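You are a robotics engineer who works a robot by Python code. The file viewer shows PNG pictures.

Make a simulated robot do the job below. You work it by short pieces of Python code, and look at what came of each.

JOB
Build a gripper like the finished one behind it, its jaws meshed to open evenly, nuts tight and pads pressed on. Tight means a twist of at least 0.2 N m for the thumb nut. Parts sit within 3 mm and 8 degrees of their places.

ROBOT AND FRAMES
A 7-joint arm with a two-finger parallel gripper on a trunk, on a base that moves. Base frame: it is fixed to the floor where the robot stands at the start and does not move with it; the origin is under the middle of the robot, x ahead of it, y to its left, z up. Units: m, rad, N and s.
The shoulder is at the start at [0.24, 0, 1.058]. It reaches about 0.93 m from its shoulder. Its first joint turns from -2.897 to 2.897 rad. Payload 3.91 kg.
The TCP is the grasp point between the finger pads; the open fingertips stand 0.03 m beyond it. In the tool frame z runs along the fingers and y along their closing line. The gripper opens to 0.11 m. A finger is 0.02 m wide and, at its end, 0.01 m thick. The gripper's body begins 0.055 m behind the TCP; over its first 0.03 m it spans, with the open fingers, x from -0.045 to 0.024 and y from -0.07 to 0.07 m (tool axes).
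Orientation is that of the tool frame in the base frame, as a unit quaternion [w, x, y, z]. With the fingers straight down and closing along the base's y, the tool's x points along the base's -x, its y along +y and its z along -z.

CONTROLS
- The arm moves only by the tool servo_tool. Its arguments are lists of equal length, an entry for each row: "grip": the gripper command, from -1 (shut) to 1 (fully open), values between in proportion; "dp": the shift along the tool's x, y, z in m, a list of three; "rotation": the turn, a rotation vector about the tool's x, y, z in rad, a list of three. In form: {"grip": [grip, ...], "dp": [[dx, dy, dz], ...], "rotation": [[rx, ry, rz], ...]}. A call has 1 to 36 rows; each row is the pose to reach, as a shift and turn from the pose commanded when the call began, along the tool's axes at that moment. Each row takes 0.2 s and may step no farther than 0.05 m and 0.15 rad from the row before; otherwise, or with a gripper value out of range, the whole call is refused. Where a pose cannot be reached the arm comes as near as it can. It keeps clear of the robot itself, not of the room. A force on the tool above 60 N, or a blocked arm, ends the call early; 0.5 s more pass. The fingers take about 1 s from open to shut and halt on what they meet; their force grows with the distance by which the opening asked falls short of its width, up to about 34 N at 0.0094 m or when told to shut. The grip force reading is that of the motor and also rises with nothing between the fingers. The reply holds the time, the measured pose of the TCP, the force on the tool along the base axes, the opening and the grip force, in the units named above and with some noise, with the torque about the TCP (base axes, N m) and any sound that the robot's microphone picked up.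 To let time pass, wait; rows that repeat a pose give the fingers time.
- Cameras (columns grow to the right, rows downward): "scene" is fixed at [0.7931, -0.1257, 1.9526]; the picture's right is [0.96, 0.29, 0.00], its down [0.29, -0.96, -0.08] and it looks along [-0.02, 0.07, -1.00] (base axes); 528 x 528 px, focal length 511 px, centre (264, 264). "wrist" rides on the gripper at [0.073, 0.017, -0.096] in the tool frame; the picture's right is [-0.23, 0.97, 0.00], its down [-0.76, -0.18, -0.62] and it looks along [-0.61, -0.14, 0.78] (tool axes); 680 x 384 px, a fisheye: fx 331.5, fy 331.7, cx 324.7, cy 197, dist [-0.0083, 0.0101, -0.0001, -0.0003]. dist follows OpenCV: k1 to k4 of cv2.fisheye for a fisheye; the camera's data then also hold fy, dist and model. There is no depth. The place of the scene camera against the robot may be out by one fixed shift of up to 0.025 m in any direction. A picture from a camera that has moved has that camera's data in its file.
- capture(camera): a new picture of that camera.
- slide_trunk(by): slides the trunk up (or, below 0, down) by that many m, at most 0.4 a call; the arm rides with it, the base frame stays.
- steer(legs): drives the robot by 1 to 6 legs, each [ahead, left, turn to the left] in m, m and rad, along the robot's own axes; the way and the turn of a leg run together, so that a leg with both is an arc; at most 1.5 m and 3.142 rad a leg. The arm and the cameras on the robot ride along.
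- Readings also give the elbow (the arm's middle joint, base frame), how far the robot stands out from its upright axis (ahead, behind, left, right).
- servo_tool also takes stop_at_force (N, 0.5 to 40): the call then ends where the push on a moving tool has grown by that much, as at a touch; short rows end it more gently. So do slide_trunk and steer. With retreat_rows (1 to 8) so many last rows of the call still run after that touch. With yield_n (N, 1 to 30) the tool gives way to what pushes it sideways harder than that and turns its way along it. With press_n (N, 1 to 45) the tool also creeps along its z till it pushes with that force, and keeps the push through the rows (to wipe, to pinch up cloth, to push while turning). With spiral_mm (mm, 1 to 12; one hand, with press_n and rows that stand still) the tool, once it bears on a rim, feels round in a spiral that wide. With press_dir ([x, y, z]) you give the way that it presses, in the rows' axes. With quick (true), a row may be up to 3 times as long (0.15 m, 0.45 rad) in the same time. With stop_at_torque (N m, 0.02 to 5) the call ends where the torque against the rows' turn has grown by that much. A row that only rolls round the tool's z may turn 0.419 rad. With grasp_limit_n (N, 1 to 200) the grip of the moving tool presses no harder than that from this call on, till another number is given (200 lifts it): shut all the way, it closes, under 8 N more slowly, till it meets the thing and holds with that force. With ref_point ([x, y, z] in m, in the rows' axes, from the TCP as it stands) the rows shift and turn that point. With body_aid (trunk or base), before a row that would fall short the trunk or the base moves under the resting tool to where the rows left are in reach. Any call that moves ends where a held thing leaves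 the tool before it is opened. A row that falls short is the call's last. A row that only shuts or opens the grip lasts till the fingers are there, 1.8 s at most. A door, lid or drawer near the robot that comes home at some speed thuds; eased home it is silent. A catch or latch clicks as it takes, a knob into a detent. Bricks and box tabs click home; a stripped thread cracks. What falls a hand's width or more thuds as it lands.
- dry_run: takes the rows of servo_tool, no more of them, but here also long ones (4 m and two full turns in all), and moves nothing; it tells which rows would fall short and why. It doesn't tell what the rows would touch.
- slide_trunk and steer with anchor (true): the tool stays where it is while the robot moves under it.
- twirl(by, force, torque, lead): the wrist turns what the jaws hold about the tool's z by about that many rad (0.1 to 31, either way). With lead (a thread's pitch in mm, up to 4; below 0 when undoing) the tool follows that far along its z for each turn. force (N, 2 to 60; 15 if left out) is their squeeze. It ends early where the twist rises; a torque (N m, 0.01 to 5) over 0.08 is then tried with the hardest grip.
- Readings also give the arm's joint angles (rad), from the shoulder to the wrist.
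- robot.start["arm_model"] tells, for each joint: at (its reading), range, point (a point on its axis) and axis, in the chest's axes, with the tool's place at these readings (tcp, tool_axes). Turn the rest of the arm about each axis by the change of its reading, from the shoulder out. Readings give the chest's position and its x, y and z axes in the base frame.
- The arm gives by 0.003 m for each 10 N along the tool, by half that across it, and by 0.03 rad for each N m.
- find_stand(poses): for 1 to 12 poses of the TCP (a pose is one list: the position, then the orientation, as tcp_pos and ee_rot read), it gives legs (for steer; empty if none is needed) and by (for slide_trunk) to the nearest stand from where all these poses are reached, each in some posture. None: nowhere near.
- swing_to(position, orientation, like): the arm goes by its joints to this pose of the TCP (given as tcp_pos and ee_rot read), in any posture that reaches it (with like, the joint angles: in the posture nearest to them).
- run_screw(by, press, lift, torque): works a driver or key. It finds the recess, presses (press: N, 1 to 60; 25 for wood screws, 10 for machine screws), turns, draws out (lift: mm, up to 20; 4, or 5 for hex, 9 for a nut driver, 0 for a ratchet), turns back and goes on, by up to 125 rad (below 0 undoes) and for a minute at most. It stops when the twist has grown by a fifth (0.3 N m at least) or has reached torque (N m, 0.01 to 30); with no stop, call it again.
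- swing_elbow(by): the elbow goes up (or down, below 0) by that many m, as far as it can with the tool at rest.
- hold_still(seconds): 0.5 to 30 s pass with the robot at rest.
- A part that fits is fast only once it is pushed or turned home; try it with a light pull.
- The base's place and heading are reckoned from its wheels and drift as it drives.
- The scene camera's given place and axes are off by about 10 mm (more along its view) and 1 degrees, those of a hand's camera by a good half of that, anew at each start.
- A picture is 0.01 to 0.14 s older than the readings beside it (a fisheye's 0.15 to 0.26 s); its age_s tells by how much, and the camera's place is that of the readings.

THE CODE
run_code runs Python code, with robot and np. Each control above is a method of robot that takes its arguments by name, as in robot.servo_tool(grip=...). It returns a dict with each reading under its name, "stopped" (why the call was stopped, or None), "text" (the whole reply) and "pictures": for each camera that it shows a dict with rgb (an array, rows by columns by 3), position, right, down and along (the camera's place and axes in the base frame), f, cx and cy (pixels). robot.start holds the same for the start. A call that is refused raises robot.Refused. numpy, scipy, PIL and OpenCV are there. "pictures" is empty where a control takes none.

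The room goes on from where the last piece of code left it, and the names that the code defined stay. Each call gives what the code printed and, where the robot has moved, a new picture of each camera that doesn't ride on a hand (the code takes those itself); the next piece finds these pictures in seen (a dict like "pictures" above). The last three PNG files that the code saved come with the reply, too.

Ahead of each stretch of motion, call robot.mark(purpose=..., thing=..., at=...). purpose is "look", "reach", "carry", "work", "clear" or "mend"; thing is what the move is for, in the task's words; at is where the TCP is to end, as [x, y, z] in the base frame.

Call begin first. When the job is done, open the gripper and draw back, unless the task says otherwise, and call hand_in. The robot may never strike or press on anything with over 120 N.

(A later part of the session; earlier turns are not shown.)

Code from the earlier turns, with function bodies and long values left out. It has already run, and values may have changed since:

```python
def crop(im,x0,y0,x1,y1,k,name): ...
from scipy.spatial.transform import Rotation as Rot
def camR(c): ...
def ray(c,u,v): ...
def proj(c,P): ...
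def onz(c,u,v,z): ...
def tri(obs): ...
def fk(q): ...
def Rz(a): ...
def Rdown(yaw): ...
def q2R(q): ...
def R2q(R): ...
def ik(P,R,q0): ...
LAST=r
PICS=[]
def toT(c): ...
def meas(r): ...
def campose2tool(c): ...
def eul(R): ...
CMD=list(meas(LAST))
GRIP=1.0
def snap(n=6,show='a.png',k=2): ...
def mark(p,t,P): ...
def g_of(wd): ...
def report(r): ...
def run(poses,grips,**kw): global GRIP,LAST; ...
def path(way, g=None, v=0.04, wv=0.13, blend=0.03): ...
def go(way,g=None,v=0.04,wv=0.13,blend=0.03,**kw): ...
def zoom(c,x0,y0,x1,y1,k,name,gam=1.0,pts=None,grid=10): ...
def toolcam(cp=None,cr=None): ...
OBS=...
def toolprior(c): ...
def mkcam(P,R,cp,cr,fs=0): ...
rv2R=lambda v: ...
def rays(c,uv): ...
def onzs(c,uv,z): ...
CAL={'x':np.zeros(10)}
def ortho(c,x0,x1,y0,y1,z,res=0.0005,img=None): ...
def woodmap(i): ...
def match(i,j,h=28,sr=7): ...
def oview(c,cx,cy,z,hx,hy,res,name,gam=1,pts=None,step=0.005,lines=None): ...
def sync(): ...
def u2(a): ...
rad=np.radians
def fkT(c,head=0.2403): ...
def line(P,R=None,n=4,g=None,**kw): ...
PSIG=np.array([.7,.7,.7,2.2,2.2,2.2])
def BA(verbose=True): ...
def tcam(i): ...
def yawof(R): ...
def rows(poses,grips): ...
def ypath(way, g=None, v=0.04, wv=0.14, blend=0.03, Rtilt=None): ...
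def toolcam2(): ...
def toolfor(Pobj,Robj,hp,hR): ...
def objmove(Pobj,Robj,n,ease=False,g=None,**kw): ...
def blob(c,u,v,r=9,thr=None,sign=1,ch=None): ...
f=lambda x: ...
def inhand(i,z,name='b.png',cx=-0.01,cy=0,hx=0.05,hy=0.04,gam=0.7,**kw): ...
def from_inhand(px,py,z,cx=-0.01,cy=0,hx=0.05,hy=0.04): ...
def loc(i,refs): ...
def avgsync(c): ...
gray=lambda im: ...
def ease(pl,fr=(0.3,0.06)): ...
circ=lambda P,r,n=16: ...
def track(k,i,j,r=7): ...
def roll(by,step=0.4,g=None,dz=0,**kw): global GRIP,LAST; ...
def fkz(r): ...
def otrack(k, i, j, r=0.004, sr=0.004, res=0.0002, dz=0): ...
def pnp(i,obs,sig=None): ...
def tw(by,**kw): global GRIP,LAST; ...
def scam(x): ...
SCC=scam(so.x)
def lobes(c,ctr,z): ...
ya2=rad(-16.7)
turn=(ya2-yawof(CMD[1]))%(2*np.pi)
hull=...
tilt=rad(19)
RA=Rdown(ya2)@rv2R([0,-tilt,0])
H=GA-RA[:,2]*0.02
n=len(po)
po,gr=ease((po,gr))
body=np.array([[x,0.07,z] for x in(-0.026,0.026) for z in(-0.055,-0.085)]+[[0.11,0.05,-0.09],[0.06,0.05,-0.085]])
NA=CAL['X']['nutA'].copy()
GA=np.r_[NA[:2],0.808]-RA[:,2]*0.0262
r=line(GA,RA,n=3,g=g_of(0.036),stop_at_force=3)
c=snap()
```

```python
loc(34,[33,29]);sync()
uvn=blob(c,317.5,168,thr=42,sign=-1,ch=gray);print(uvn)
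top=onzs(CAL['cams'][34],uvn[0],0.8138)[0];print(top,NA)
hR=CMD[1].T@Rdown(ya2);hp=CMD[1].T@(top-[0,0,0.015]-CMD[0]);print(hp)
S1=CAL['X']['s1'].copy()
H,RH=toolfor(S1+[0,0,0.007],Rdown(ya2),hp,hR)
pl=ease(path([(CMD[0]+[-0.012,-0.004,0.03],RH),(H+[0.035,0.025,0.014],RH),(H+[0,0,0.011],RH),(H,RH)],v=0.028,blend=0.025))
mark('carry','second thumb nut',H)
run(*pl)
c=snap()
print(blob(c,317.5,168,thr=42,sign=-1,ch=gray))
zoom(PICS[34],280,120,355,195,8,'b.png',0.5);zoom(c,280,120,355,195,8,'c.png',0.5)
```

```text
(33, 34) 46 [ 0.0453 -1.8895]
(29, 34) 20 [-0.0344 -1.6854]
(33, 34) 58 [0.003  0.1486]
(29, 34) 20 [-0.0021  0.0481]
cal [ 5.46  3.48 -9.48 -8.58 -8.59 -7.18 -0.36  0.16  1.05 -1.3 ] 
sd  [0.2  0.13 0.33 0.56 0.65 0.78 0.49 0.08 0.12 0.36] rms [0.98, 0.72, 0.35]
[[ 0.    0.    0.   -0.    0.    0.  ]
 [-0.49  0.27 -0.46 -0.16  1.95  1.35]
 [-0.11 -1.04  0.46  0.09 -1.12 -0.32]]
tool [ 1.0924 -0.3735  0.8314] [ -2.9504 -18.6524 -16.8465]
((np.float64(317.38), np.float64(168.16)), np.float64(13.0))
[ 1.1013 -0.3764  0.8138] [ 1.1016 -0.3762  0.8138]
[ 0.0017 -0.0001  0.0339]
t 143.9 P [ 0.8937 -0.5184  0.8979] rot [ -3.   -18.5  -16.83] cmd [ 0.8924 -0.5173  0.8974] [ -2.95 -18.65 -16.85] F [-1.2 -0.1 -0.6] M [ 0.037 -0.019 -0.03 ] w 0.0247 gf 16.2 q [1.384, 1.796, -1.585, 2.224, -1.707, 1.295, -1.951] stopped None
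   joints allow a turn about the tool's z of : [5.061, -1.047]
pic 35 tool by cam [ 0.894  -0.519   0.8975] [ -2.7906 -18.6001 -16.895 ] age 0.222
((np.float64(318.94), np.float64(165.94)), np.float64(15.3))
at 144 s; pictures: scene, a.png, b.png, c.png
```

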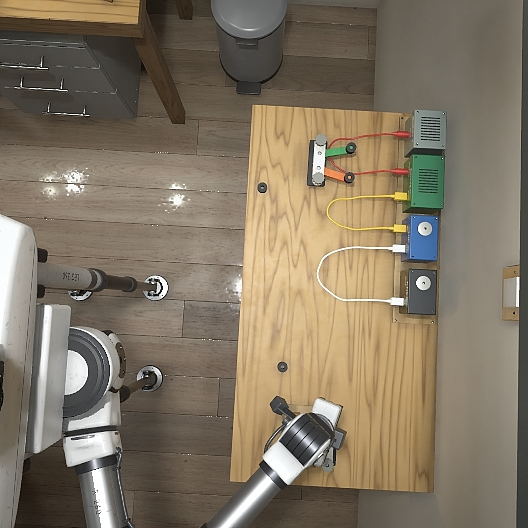

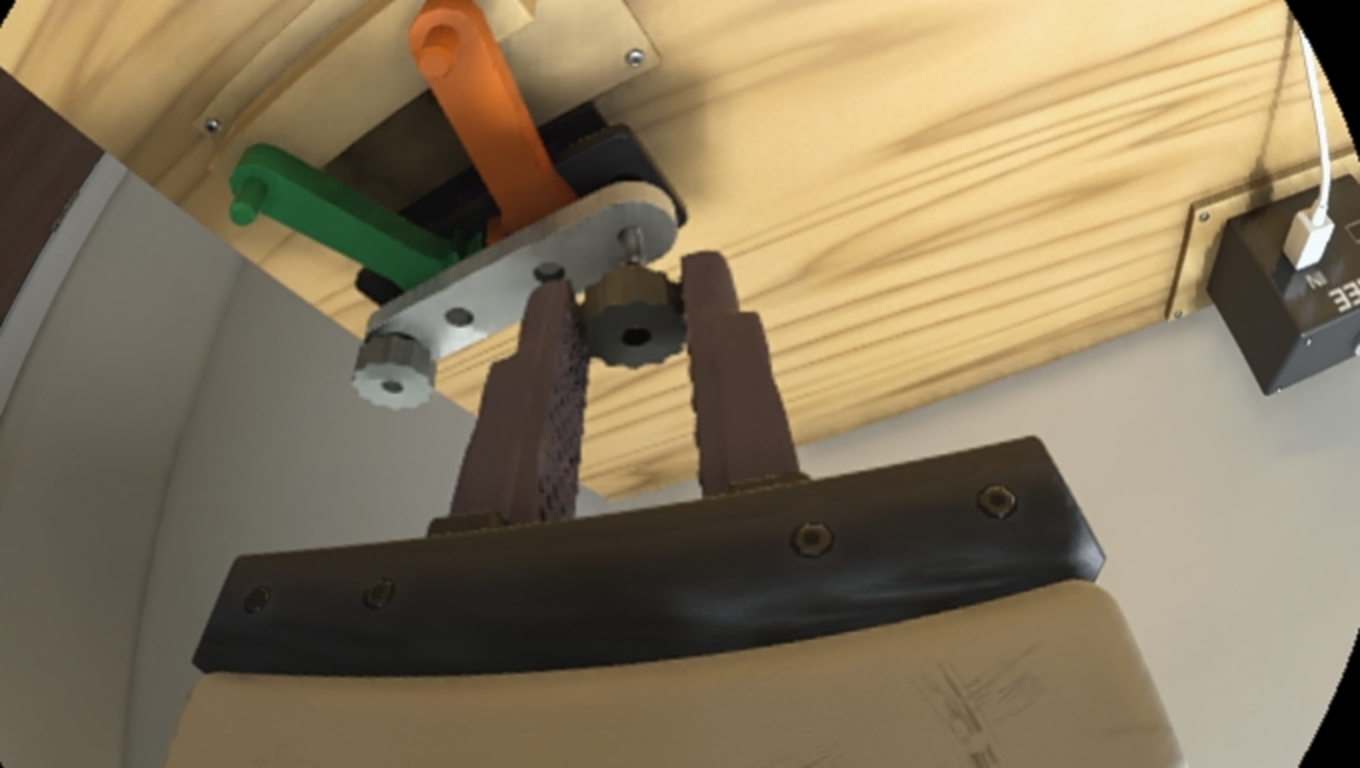

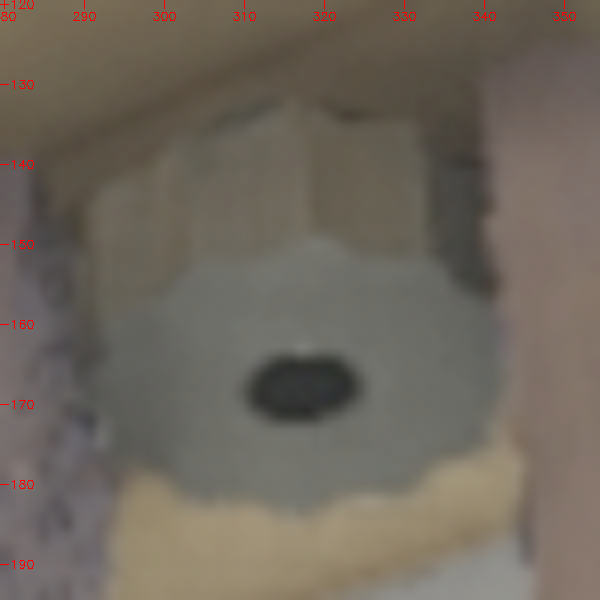

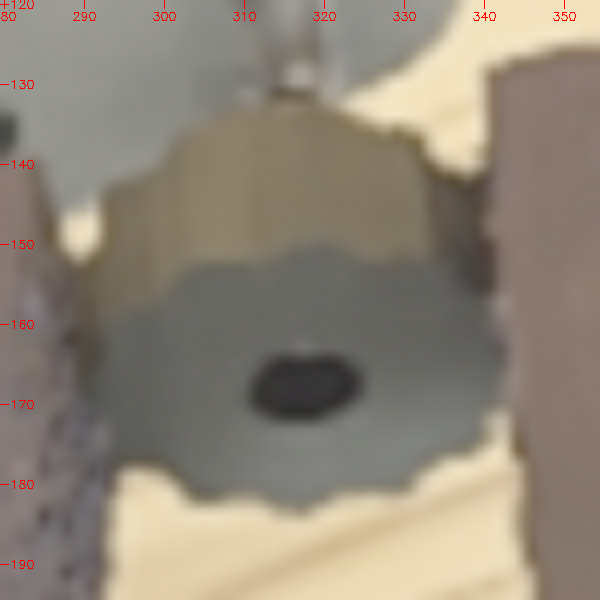

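```python
for k,uv in dict(sc2=(317.5,29),sc3=(106,62.3),op=(217,31),gp=(120,107)).items(): OBS[k][35]=uv
loc(35,[29,30,11,2]);sync()
print('nut bottom',CMD[0]+CMD[1]@hp,CAL['X']['s1'],(CMD[1]@hR)[:,2])
S1=CAL['X']['s1'].copy();S2=CAL['X']['s2'].copy()
zoom(c,95,5,350,215,5,'a.png',0.8,pts=proj(CAL['cams'][35],np.r_[[CAL['X'][k] for k in ['sc2','sc3']],circ(CAL['X']['op'],0.003),circ(CAL['X']['gp'],0.003),circ(S1,0.0022),circ(S1-[0,0,0.012],0.0034),circ(np.r_[S2[:2],0.8608],0.0034),circ(np.r_[S2[:2],0.8608],0.013)]))
```

```text
(29, 35) 58 [ 0.3962 -0.6719]
(30, 35) 55 [ 0.3875 -0.6887]
(11, 35) 13 [ 0.1758 -0.6086]
(2, 35) 9 [ 0.179  -0.6685]
(29, 35) 61 [-0.0045 -0.054 ]
(30, 35) 58 [-0.0062 -0.0365]
(11, 35) 13 [-0.0315  0.1927]
(2, 35) 9 [0.0008 0.0985]
cal [ 5.55  3.48 -9.57 -8.53 -8.74 -7.34 -0.24  0.17  1.08 -1.17] 
sd  [0.19 0.13 0.32 0.54 0.63 0.77 0.47 0.08 0.12 0.34] rms [0.98, 0.73, 0.34]
[[-0.45  0.24 -0.48 -0.18  1.96  1.48]
 [-0.07 -1.08  0.44  0.06 -1.1  -0.2 ]
 [-0.73 -0.23 -0.39 -1.95 -2.67 -0.22]]
tool [ 0.8931 -0.519   0.8973] [ -2.9867 -18.7155 -16.8643]
nut bottom [ 0.902  -0.5219  0.8647] [ 0.9013 -0.5201  0.8579] [ 0.001  -0.0007 -1.    ]
at 144 s; pictures: a.png
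```

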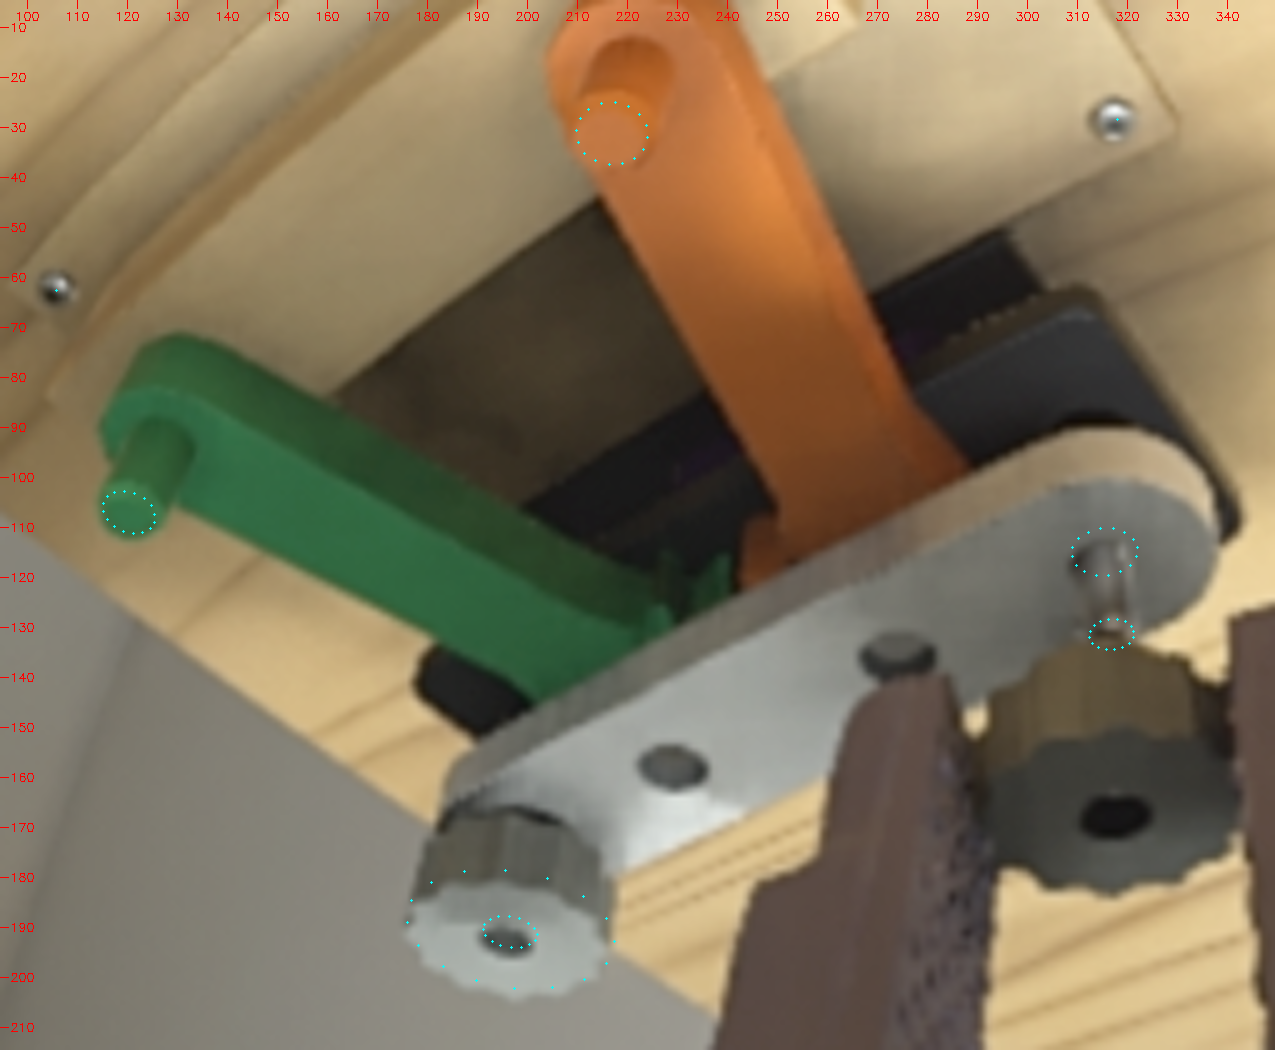

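```python
mark('carry','second thumb nut',toolfor(np.r_[S1[:2],0.852],Rdown(ya2),hp,hR)[0])
zs=[0.863,0.8605,0.858,0.856,0.854,0.852,0.850]
run([toolfor(np.r_[S1[:2],z],Rdown(ya2),hp,hR) for z in zs],[-1]*len(zs),stop_at_force=3)
c=snap()
print([otrack(k,35,36) for k in ['sc2','sc3','op','gp']])
loc(36,[35]);sync();print('nut bottom',CMD[0]+CMD[1]@hp,(CMD[1]@hR)[:,2])
zoom(c,280,100,355,195,8,'c.png',0.5)
```

```text
t 146.1 P [ 0.8922 -0.5184  0.8845] rot [ -3.02 -18.61 -16.83] cmd [ 0.8922 -0.5184  0.8845] [ -3.02 -18.61 -16.83] F [ 0.9 -1.3  0.6] M [-0.063 -0.005  0.01 ] w 0.0247 gf 16.3 q [1.377, 1.782, -1.618, 2.229, -1.742, 1.281, -1.934] stopped stopped in row 7: the force on the tool changed by as much as was asked; the commanded pose now lies on the row's line, as far along as the tool got
   joints allow a turn about the tool's z of : [5.236, -1.047]
   stopped in row 7 : the force on the tool changed by as much as was asked; the commanded pose now lies on the row's line, as far along as the tool got
pic 36 tool by cam [ 0.8927 -0.5179  0.8842] [ -2.9325 -18.6079 -16.9032] age 0.218
[('sc2', 0.89), ('sc3', 0.92), ('op', 0.84), ('gp', 0.97)]
(35, 36) 78 [ 0.0466 -0.8117]
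(35, 36) 86 [-0.0033  0.1016]
cal [ 5.58  3.49 -9.57 -8.53 -8.9  -7.33 -0.19  0.17  1.08 -1.14] 
sd  [0.19 0.13 0.31 0.53 0.62 0.76 0.47 0.08 0.12 0.33] rms [0.98, 0.74, 0.34]
[[-0.08 -1.09  0.47  0.05 -1.06 -0.24]
 [-0.74 -0.21 -0.32 -1.73 -2.32 -0.03]
 [ 0.28  0.16 -0.77 -1.06 -2.1  -0.06]]
tool [ 0.8928 -0.518   0.8836] [ -3.0175 -18.7365 -16.8658]
nut bottom [ 0.9017 -0.5209  0.851 ] [ 0.0013 -0.0013 -1.    ]
at 146 s; pictures: scene, a.png, c.png
```

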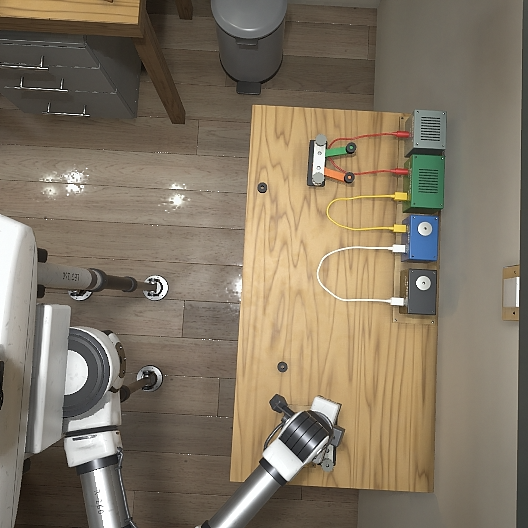

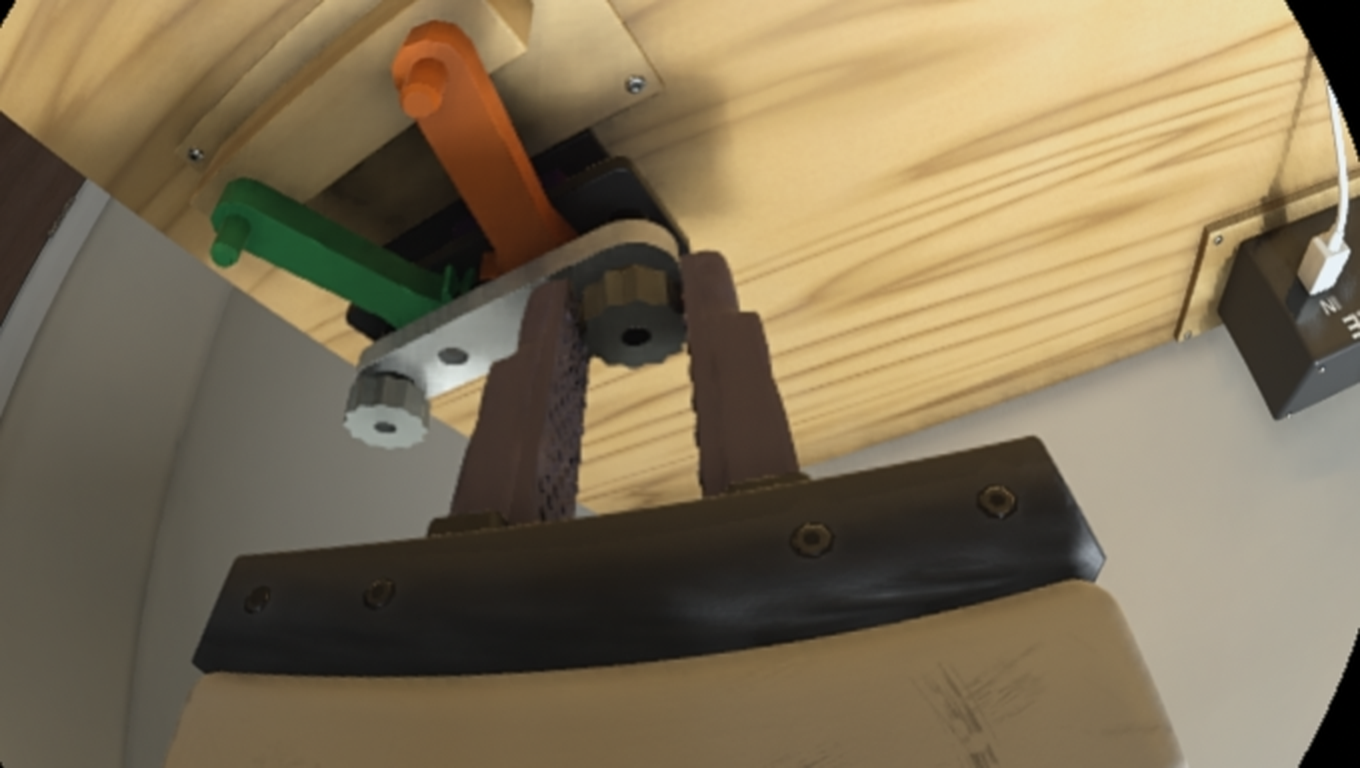

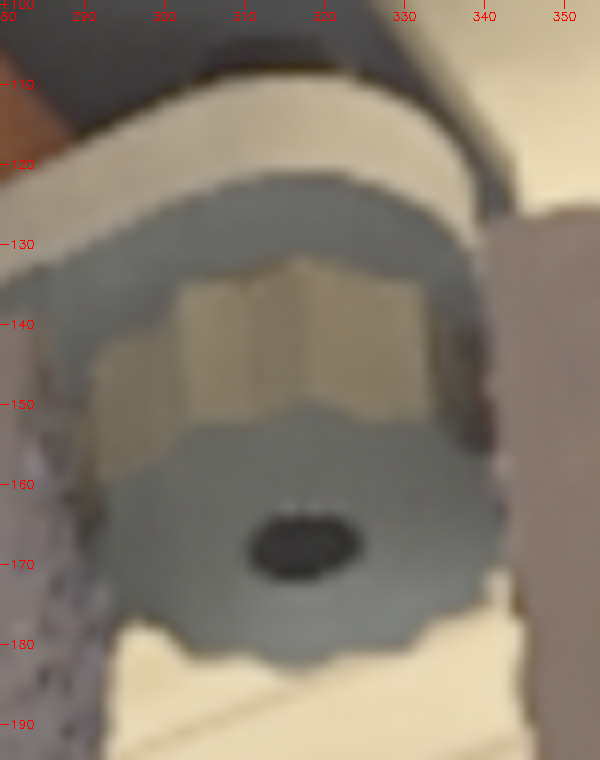

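```python
Pn=np.r_[(S1[:2]+(CMD[0]+CMD[1]@hp)[:2])/2,0.8855]
mark('work','second thumb nut',Pn)
Pa,Ra=CMD[0].copy(),CMD[1].copy();rv=Rot.from_matrix(Rdown(ya2)@Ra.T).as_rotvec()
ts=[0,0.3,0.68,0.93,1.0]
run([(Pa+(Pn-Pa)*t,rv2R(rv*t)@Ra) for t in ts],[g_of(0.036)]*len(ts))
c=snap();inhand(37,0.0195,'c.png',cx=0,hx=0.03,gam=0.7)
```

```text
t 147.6 P [ 0.9026 -0.5197  0.8862] rot [  0.26   0.2  -16.59] cmd [ 0.9015 -0.5205  0.8855] [ -0.   -0.  -16.7] F [ 0.  -0.3 -1. ] M [0.022 0.005 0.   ] w 0.0357 gf 0.1 q [1.257, 1.77, -1.618, 1.969, -1.398, 1.45, -2.15] stopped None
   joints allow a turn about the tool's z of : [5.236, -0.873]
pic 37 tool by cam [ 0.9016 -0.5191  0.8848] [  0.3393   0.1971 -16.572 ] age 0.247
at 148 s; pictures: scene, a.png, c.png
```

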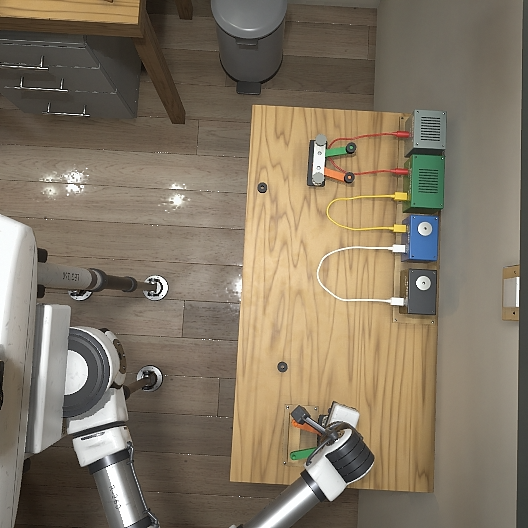

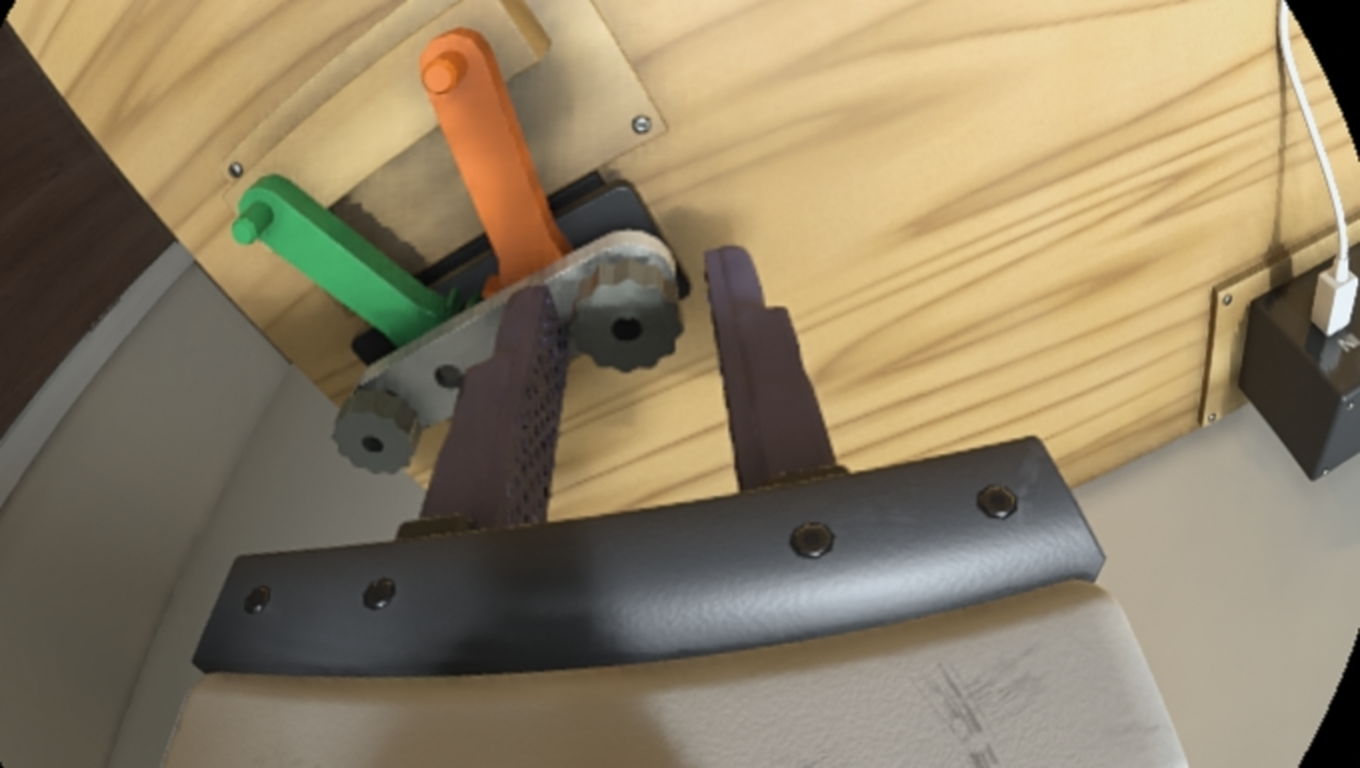

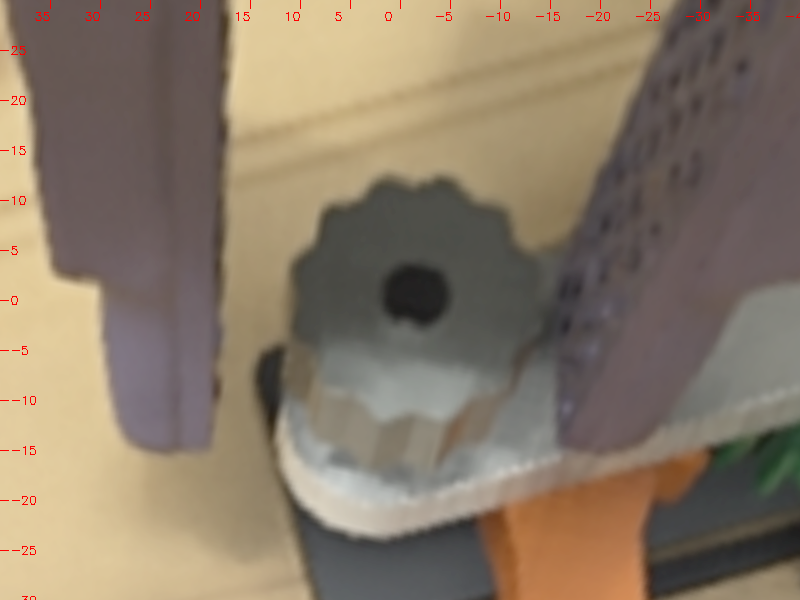

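```python
print([otrack(k,36,37,r=0.0035) for k in ['sc2','sc3']])
OBS['op'][37]=(219,38);OBS['gp'][37]=(121.7,116)
loc(37,[35,36,29]);sync()
ax=CMD[1].T@(np.r_[CAL['X']['s1'][:2],0.8665]-CMD[0]);print('axis at nut top',ax)
tc=toolcam2();print('nut top',onzs(tc,from_inhand(416,294,0.0195,cx=0,hx=0.03),ax[2]))
zoom(c,105,5,350,245,5,'a.png',0.8,pts=proj(CAL['cams'][37],np.r_[[CAL['X'][k] for k in ['sc2','sc3']],circ(CAL['X']['op'],0.003),circ(CAL['X']['gp'],0.003),circ(np.r_[S1[:2],0.8665],0.0034),circ(np.r_[S1[:2],0.8468],0.012,32),circ(np.r_[S2[:2],0.862],0.0034)]))
```

```text
[('sc2', 0.73), ('sc3', 0.73)]
(35, 37) 44 [ 1.4537 -0.7219]
(36, 37) 48 [ 1.3347 -0.8473]
(29, 37) 45 [ 1.3123 -0.9992]
(35, 37) 57 [-0.0268 -0.0557]
(36, 37) 61 [-0.0094 -0.1124]
(29, 37) 51 [-0.0585 -0.4216]
cal [  5.72   3.45  -9.41  -8.64 -10.19  -7.51  -0.31   0.17   1.06  -1.18] 
sd  [0.19 0.13 0.31 0.53 0.61 0.75 0.48 0.08 0.12 0.33] rms [0.96, 0.78, 0.34]
[[ -0.56  -0.22  -0.08   0.13   1.4    1.11]
 [  0.37   0.26  -0.47   0.46   1.63   0.76]
 [ -0.96   0.33   0.31 -10.08 -28.93  -0.71]]
tool [ 0.9012 -0.519   0.8858] [ -0.0362  -1.5304 -16.6184]
axis at nut top [ 0.0001 -0.0011  0.0193]
nut top [[-0.0005 -0.0016  0.0193]]
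at 148 s; pictures: a.png
```

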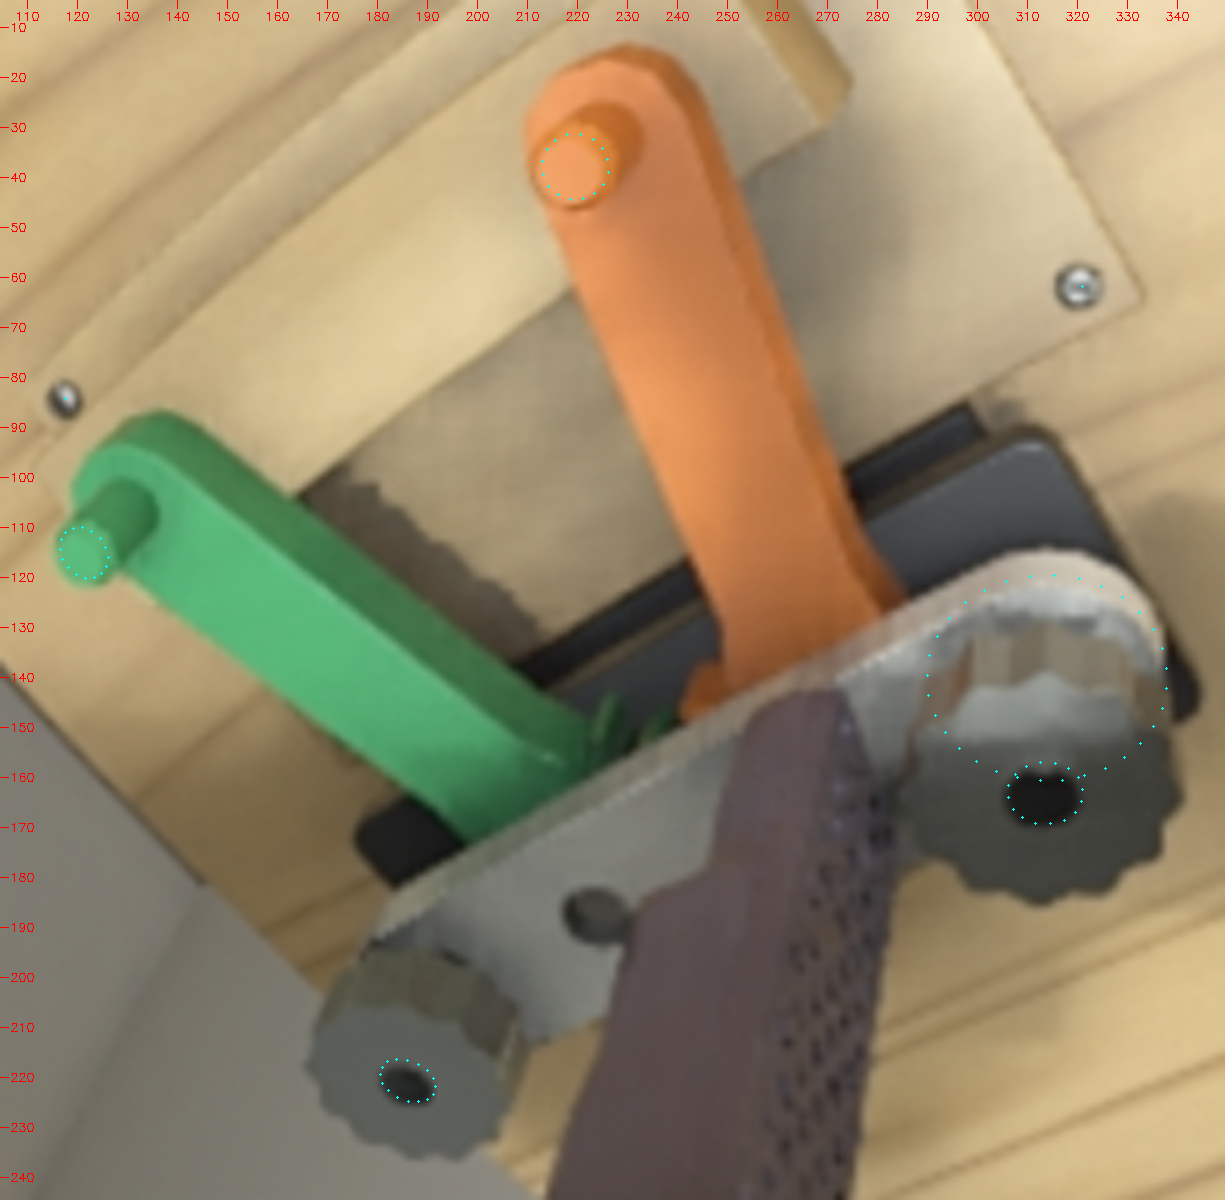

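```python
LOOSE={31,37,11,15,19,3,2,6,7}
BA0=BA
def BA(verbose=True):
    global PSIG
    PSIG=np.array([[2,2,2.5,30,30,30] if i in (31,37) else [1.2,1.2,2,4,4,8] if i in LOOSE else [.7,.7,.7,2.2,2.2,2.2] for i in range(len(PICS))]);BA0(verbose)
BA();T=CAL['T'][37];ax=T[1].T@(np.r_[CAL['X']['s1'][:2],0.8665]-T[0]);print(ax)
avgsync(c)
P=CMD[0]+CMD[1]@np.array([0,-0.0014,0]);R=Rdown(ya2)
run([(P,R),(P,R)],[GRIP,-1],grasp_limit_n=18)
z0=fkz(LAST)
r=roll(4.8,press_n=4,stop_at_torque=0.15)
print(fkz(r)-z0)
if not r['stopped']:
    line(CMD[0]+[0,0,0.0028],n=2);print(fkz(LAST)-z0)
c=snap();inhand(38,0.0195,'c.png',cx=0,hx=0.03,gam=0.7)
```

```text
cal [ 5.4   3.43 -9.36 -8.4  -8.55 -7.31 -0.24  0.15  1.   -0.88] 
sd  [0.21 0.14 0.34 0.59 0.7  0.84 0.48 0.08 0.13 0.37] rms [0.93, 0.73, 0.33]
[[ -0.66  -0.21  -0.03  -1.61  -2.53  -0.48]
 [  0.35   0.17  -0.46  -1.02  -2.35  -0.6 ]
 [ -1.2    0.41   0.19 -12.58 -35.23  -2.43]]
tool [ 0.9009 -0.519   0.8857] [ -0.1262  -1.9098 -16.7156]
[-0.0002 -0.0011  0.0192]
t 148.7 P [ 0.9013 -0.5213  0.8868] rot [ -0.33   0.15 -16.59] cmd [ 0.9017 -0.5207  0.8855] [  0.    0.  -16.7] F [-0.4 -0.7 -0.3] M [ 0.032 -0.08  -0.04 ] w 0.0249 gf 16.6 q [1.255, 1.773, -1.62, 1.97, -1.401, 1.454, -2.149] stopped None
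   joints allow a turn about the tool's z of : [5.236, -0.873]
t 152.0 P [ 0.9017 -0.52    0.8857] rot [ 0.24 -0.03 68.39] cmd [ 0.9017 -0.52    0.8857] [ 0.24 -0.03 68.39] F [-2.6 -0.3  4.1] M [0.031 0.044 0.06 ] w 0.0249 gf 16.1 q [1.164, 2.182, -1.943, 1.97, -1.07, 1.049, 2.506] stopped None
   joints allow a turn about the tool's z of : [0.349, -5.585]
[ 0.0004 -0.0005 -0.0008]
t 153.2 P [ 0.9018 -0.52    0.8857] rot [ 0.23 -0.15 68.47] cmd [ 0.9017 -0.52    0.8885] [ 0.24 -0.03 68.39] F [-3.5  0.5 -1.6] M [ 0.003 -0.073 -0.05 ] w 0.0249 gf 15.5 q [1.194, 2.117, -1.878, 1.972, -1.133, 1.114, 2.539] stopped None
   joints allow a turn about the tool's z of : [0.349, -5.585]
[-0.0002 -0.0003  0.0002]
pic 38 tool by cam [ 0.9011 -0.5192  0.8843] [ 0.3558  0.0732 68.3817] age 0.226
at 153 s; pictures: scene, a.png, c.png
```

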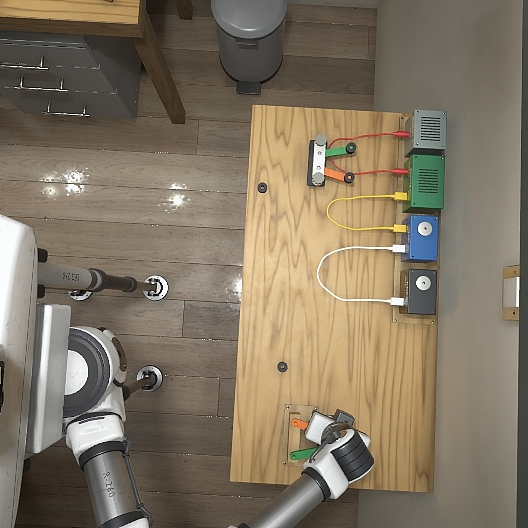

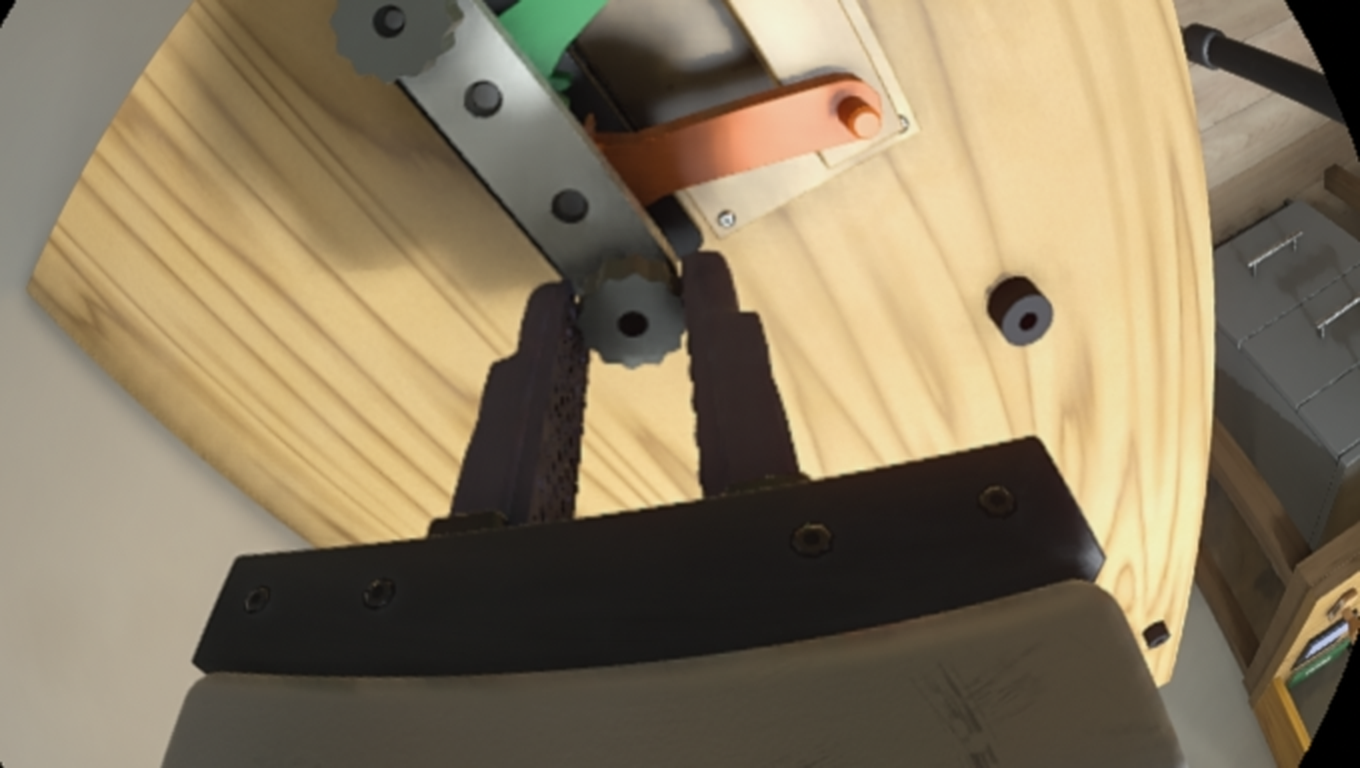

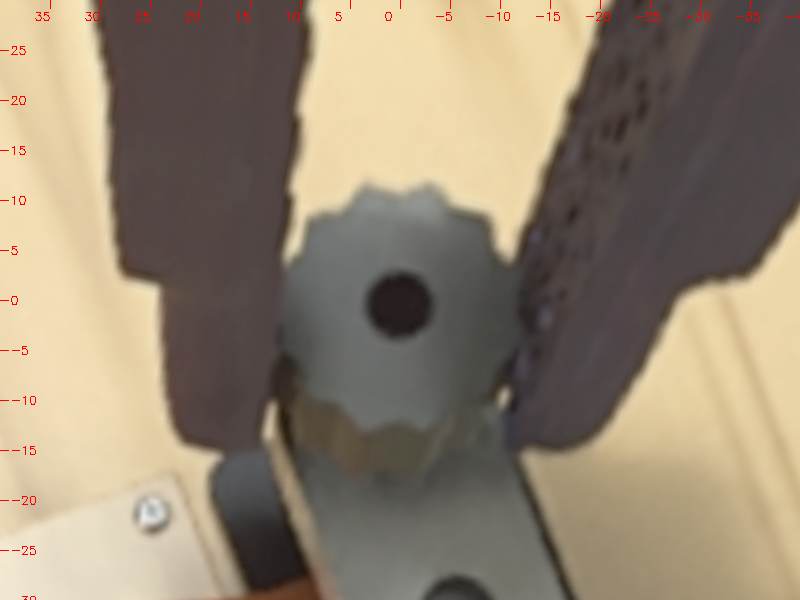

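```python
mark('work','second thumb nut',np.r_[S1[:2],0.882])
r=tw(31,force=15,torque=0.3,lead=1.0)
print(fkz(r)-z0)
c=snap();inhand(39,0.020,'c.png',cx=0,hx=0.03,gam=0.7)
```

```text
t 217.4 P [ 0.9026 -0.5206  0.8826] rot [  -0.44    0.05 -134.93] cmd [ 0.9026 -0.5206  0.8826] [  -0.44    0.05 -134.93] F [0.2 0.1 0.9] M [ 0.005 -0.022  0.   ] w 0.0389 gf 0.1 q [1.253, 1.775, -1.634, 1.97, -1.403, 1.44, -0.084] stopped the twist at the wrist rose to the torque asked for
   mean force : [0.1, -0.03, -0.49]
   fingers rolled : 20.228
   strokes : 10
[ 0.0001  0.0002 -0.0047]
pic 39 tool by cam [ 0.9005 -0.5212  0.8826] [  -0.4863   -0.163  -134.9538] age 0.224
at 217 s; pictures: scene, a.png, c.png
```

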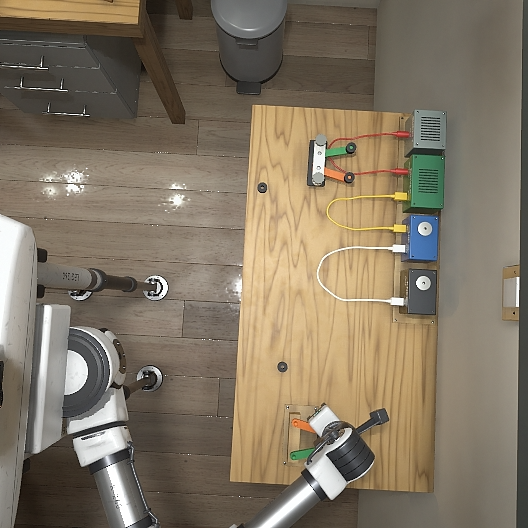

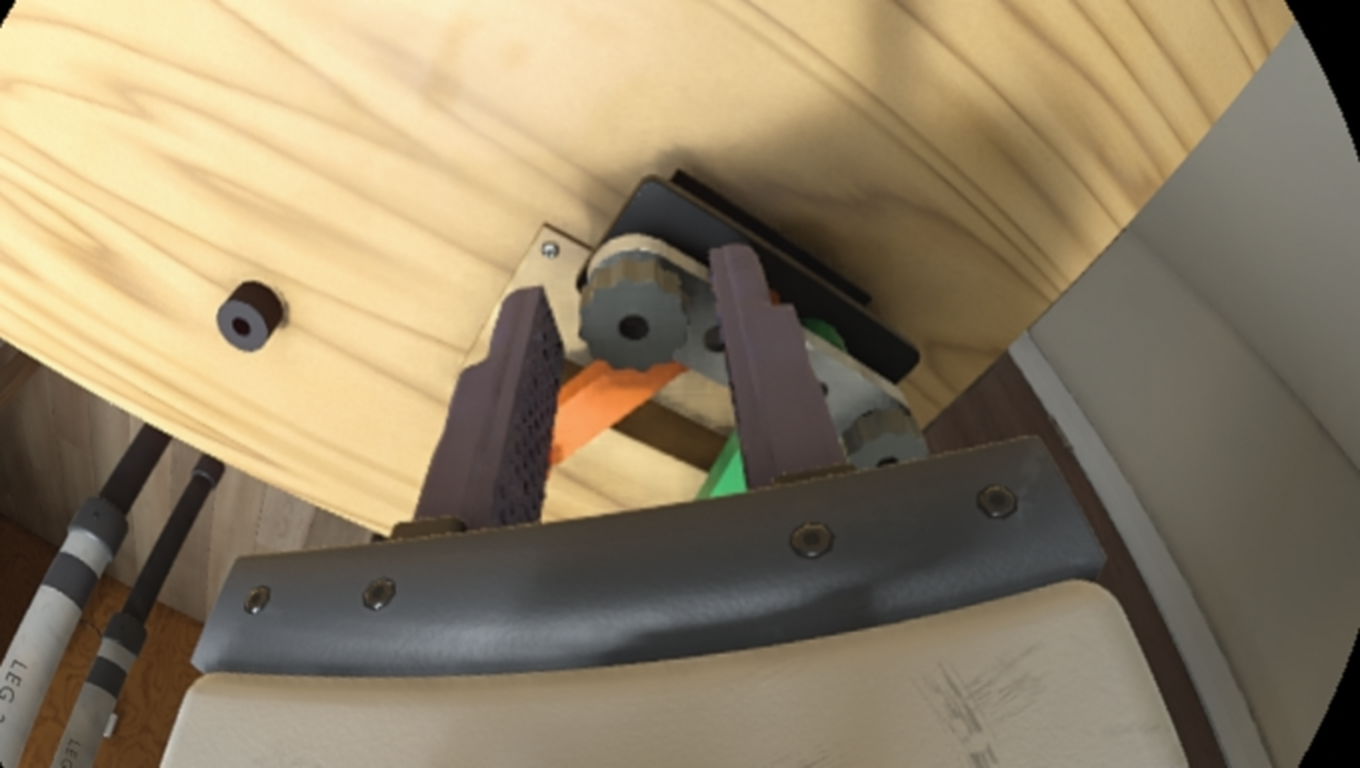

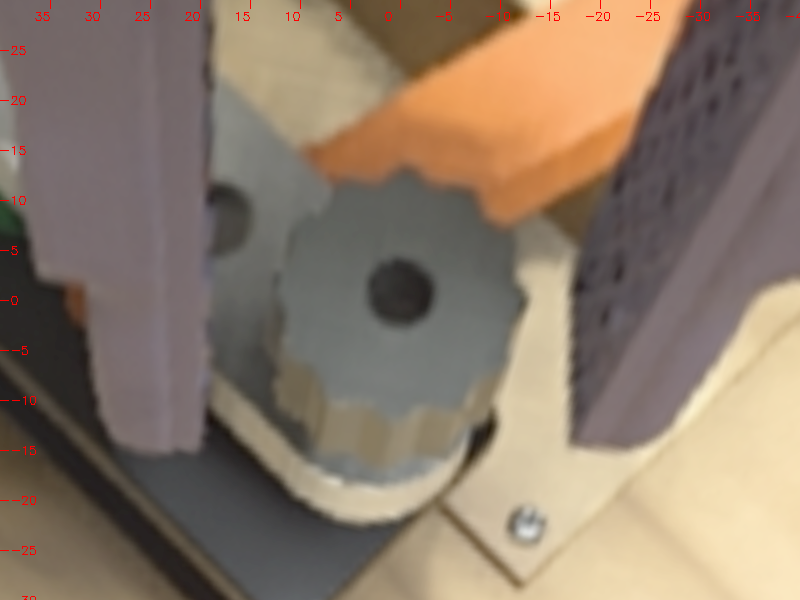

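```python
OBS['padB']={4:(74.3,94.7),3:(101,77.7),6:(220.7,201.3),38:(513.7,160),39:(120.3,163)}
OBS['sc2'][38]=from_inhand(152,514,0.0195,cx=0,hx=0.03);OBS['sc2'][39]=from_inhand(527,524,0.020,cx=0,hx=0.03)
BA(False)
for j in (2,6,15): match(j,38);match(j,39)
BA();PB=CAL['X']['padB'].copy();print(PB,[(proj(CAL['cams'][i],PB)[0]-u).round(1) for i,u in OBS['padB'].items()])
print('orange peg now',onzs(CAL['cams'][38],(433.3,62.5),CAL['X']['op'][2]),CAL['X']['op'],CAL['X']['gp'])
sync()
G=np.r_[PB[:2],0.8345];turn=rad(-30)
pl=ease(ypath([(CMD[0]+[0,0,0.028],0),(np.r_[G[:2]*0.9+CMD[0][:2]*0.1,0.89],turn),(np.r_[G[:2],0.862],turn),(G,turn)],v=0.025,blend=0.025))
print(len(pl[0]),robot.dry_run(**rows(*pl))['text'])
assert abs(PB[2]-0.812)<0.004 and np.linalg.norm(PB[:2]-[0.8023,-0.4155])<0.004
mark('reach','pad',G)
run(*pl)
c=snap();inhand(40,0.022,'c.png',cx=0,hx=0.03,gam=0.5)
```

```text
(2, 38) 22 [ 0.235  -0.3913]
(2, 39) 22 [ 0.031  -0.1769]
(6, 38) 20 [ 0.0187 -0.112 ]
(6, 39) 29 [ 0.1505 -0.1775]
(15, 38) 34 [ 0.0555 -0.2403]
(15, 39) 39 [ 0.1709 -0.2035]
cal [ 5.46  3.47 -9.43 -8.24 -8.56 -7.19 -0.11  0.16  1.02 -0.77] 
sd  [0.2  0.13 0.32 0.55 0.65 0.83 0.47 0.08 0.12 0.35] rms [0.94, 0.72, 0.32]
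[[ -1.18   0.39   0.22 -12.52 -35.25  -2.24]
 [  0.21  -0.38   0.4   -0.57  -1.57  -0.34]
 [  0.12   0.55  -1.01   0.06   0.02  -2.88]]
tool [ 0.9017 -0.5204  0.8816] [  -0.4609   -0.0503 -135.109 ]
[ 0.8029 -0.4163  0.8131] [array([-0.1, -0.2]), array([-0.1, -0. ]), array([-0.2, -0.2]), array([-0. ,  0.2]), array([-0., -0.])]
orange peg now [[ 0.8336 -0.5265  0.8495]] [ 0.8338 -0.5277  0.8495] [ 0.8326 -0.5959  0.85  ]
12 every row is in reach
t 220.0 P [ 0.8018 -0.4166  0.8353] rot [  -0.33    0.04 -165.01] cmd [ 0.8029 -0.4163  0.8345] [  -0.     -0.   -165.11] F [-0.5  0.1 -0.1] M [ 0.015 -0.024 -0.03 ] w 0.0389 gf 0.0 q [1.197, 1.824, -1.74, 2.358, -1.504, 1.276, 0.871] stopped None
   joints allow a turn about the tool's z of : [2.094, -3.84]
pic 40 tool by cam [ 0.8007 -0.4148  0.8352] [  -0.1948   -0.1152 -164.9984] age 0.216
at 220 s; pictures: scene, a.png, c.png
```

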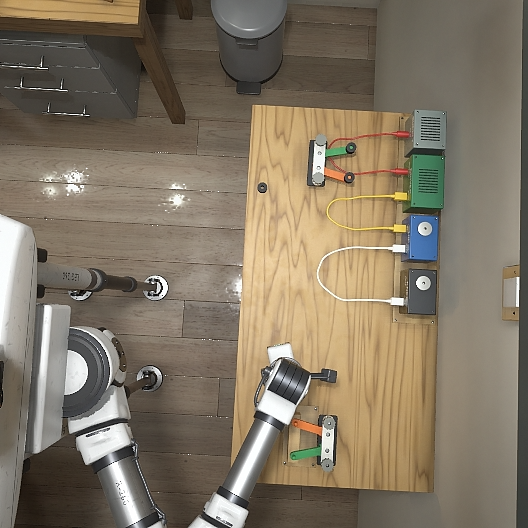

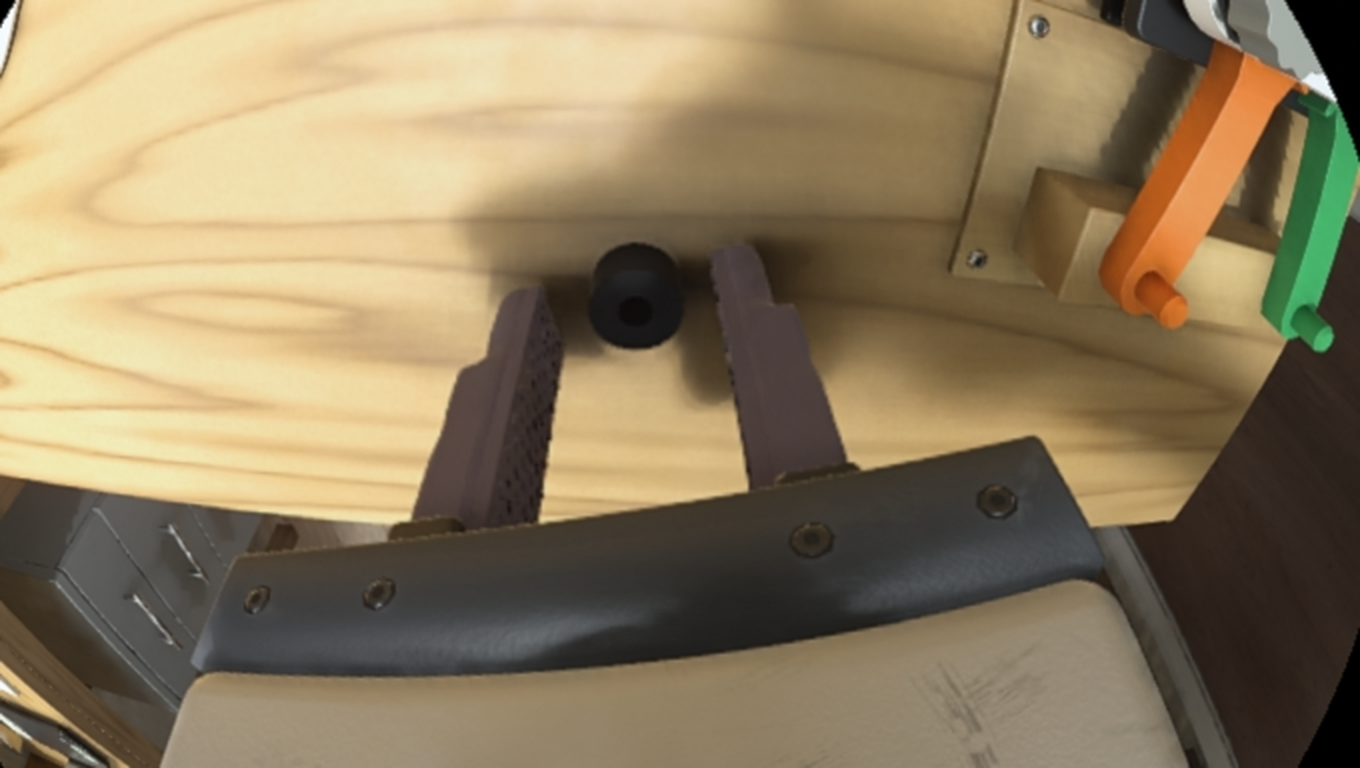

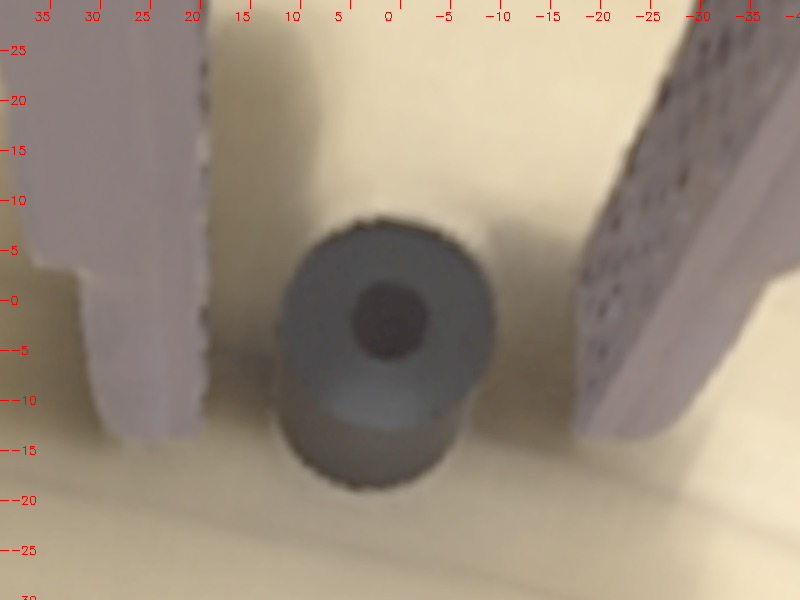

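```python
OBS['padB'][40]=from_inhand(390,321,0.022,cx=0,hx=0.03);OBS['sc2'][40]=(519.3,13);OBS['sc1'][40]=(488.3,129.3)
loc(40,[6,15,38,39]);sync()
print(CMD[1].T@(CAL['X']['padB']-CMD[0]))
pp=np.r_[[CAL['X'][k] for k in ['sc1','sc2']],circ(CAL['X']['op'],0.003),circ(CAL['X']['gp'],0.003)]
zoom(c,475,0,680,190,6,'a.png',0.8,pts=proj(CAL['cams'][40],pp))
zoom(PICS[38],350,20,470,125,8,'b.png',0.8,pts=proj(CAL['cams'][38],pp))
```

```text
(6, 40) 39 [-0.0058  0.8759]
(15, 40) 25 [-0.0477  0.5084]
(38, 40) 10 [-0.2075  0.8072]
(39, 40) 17 [-0.0044  0.4944]
(6, 40) 42 [-0.0087 -0.015 ]
(15, 40) 27 [-0.0123 -0.1835]
(38, 40) 11 [ 0.0269 -0.1902]
(39, 40) 17 [-0.0137 -0.1963]
cal [ 5.52  3.47 -9.53 -8.25 -8.61 -7.28 -0.17  0.16  1.05 -0.8 ] 
sd  [0.19 0.13 0.31 0.54 0.64 0.82 0.46 0.08 0.12 0.34] rms [0.95, 0.72, 0.32]
[[ 0.19 -0.33  0.31 -0.56 -1.66 -0.35]
 [ 0.02  0.54 -1.05  0.06 -0.24 -2.99]
 [ 0.67  0.07  1.98  0.23  0.5  -0.65]]
tool [ 0.8019 -0.4156  0.8372] [  -0.3013   -0.0135 -165.0413]
[0.0008 0.0008 0.0241]
at 220 s; pictures: a.png, b.png
```

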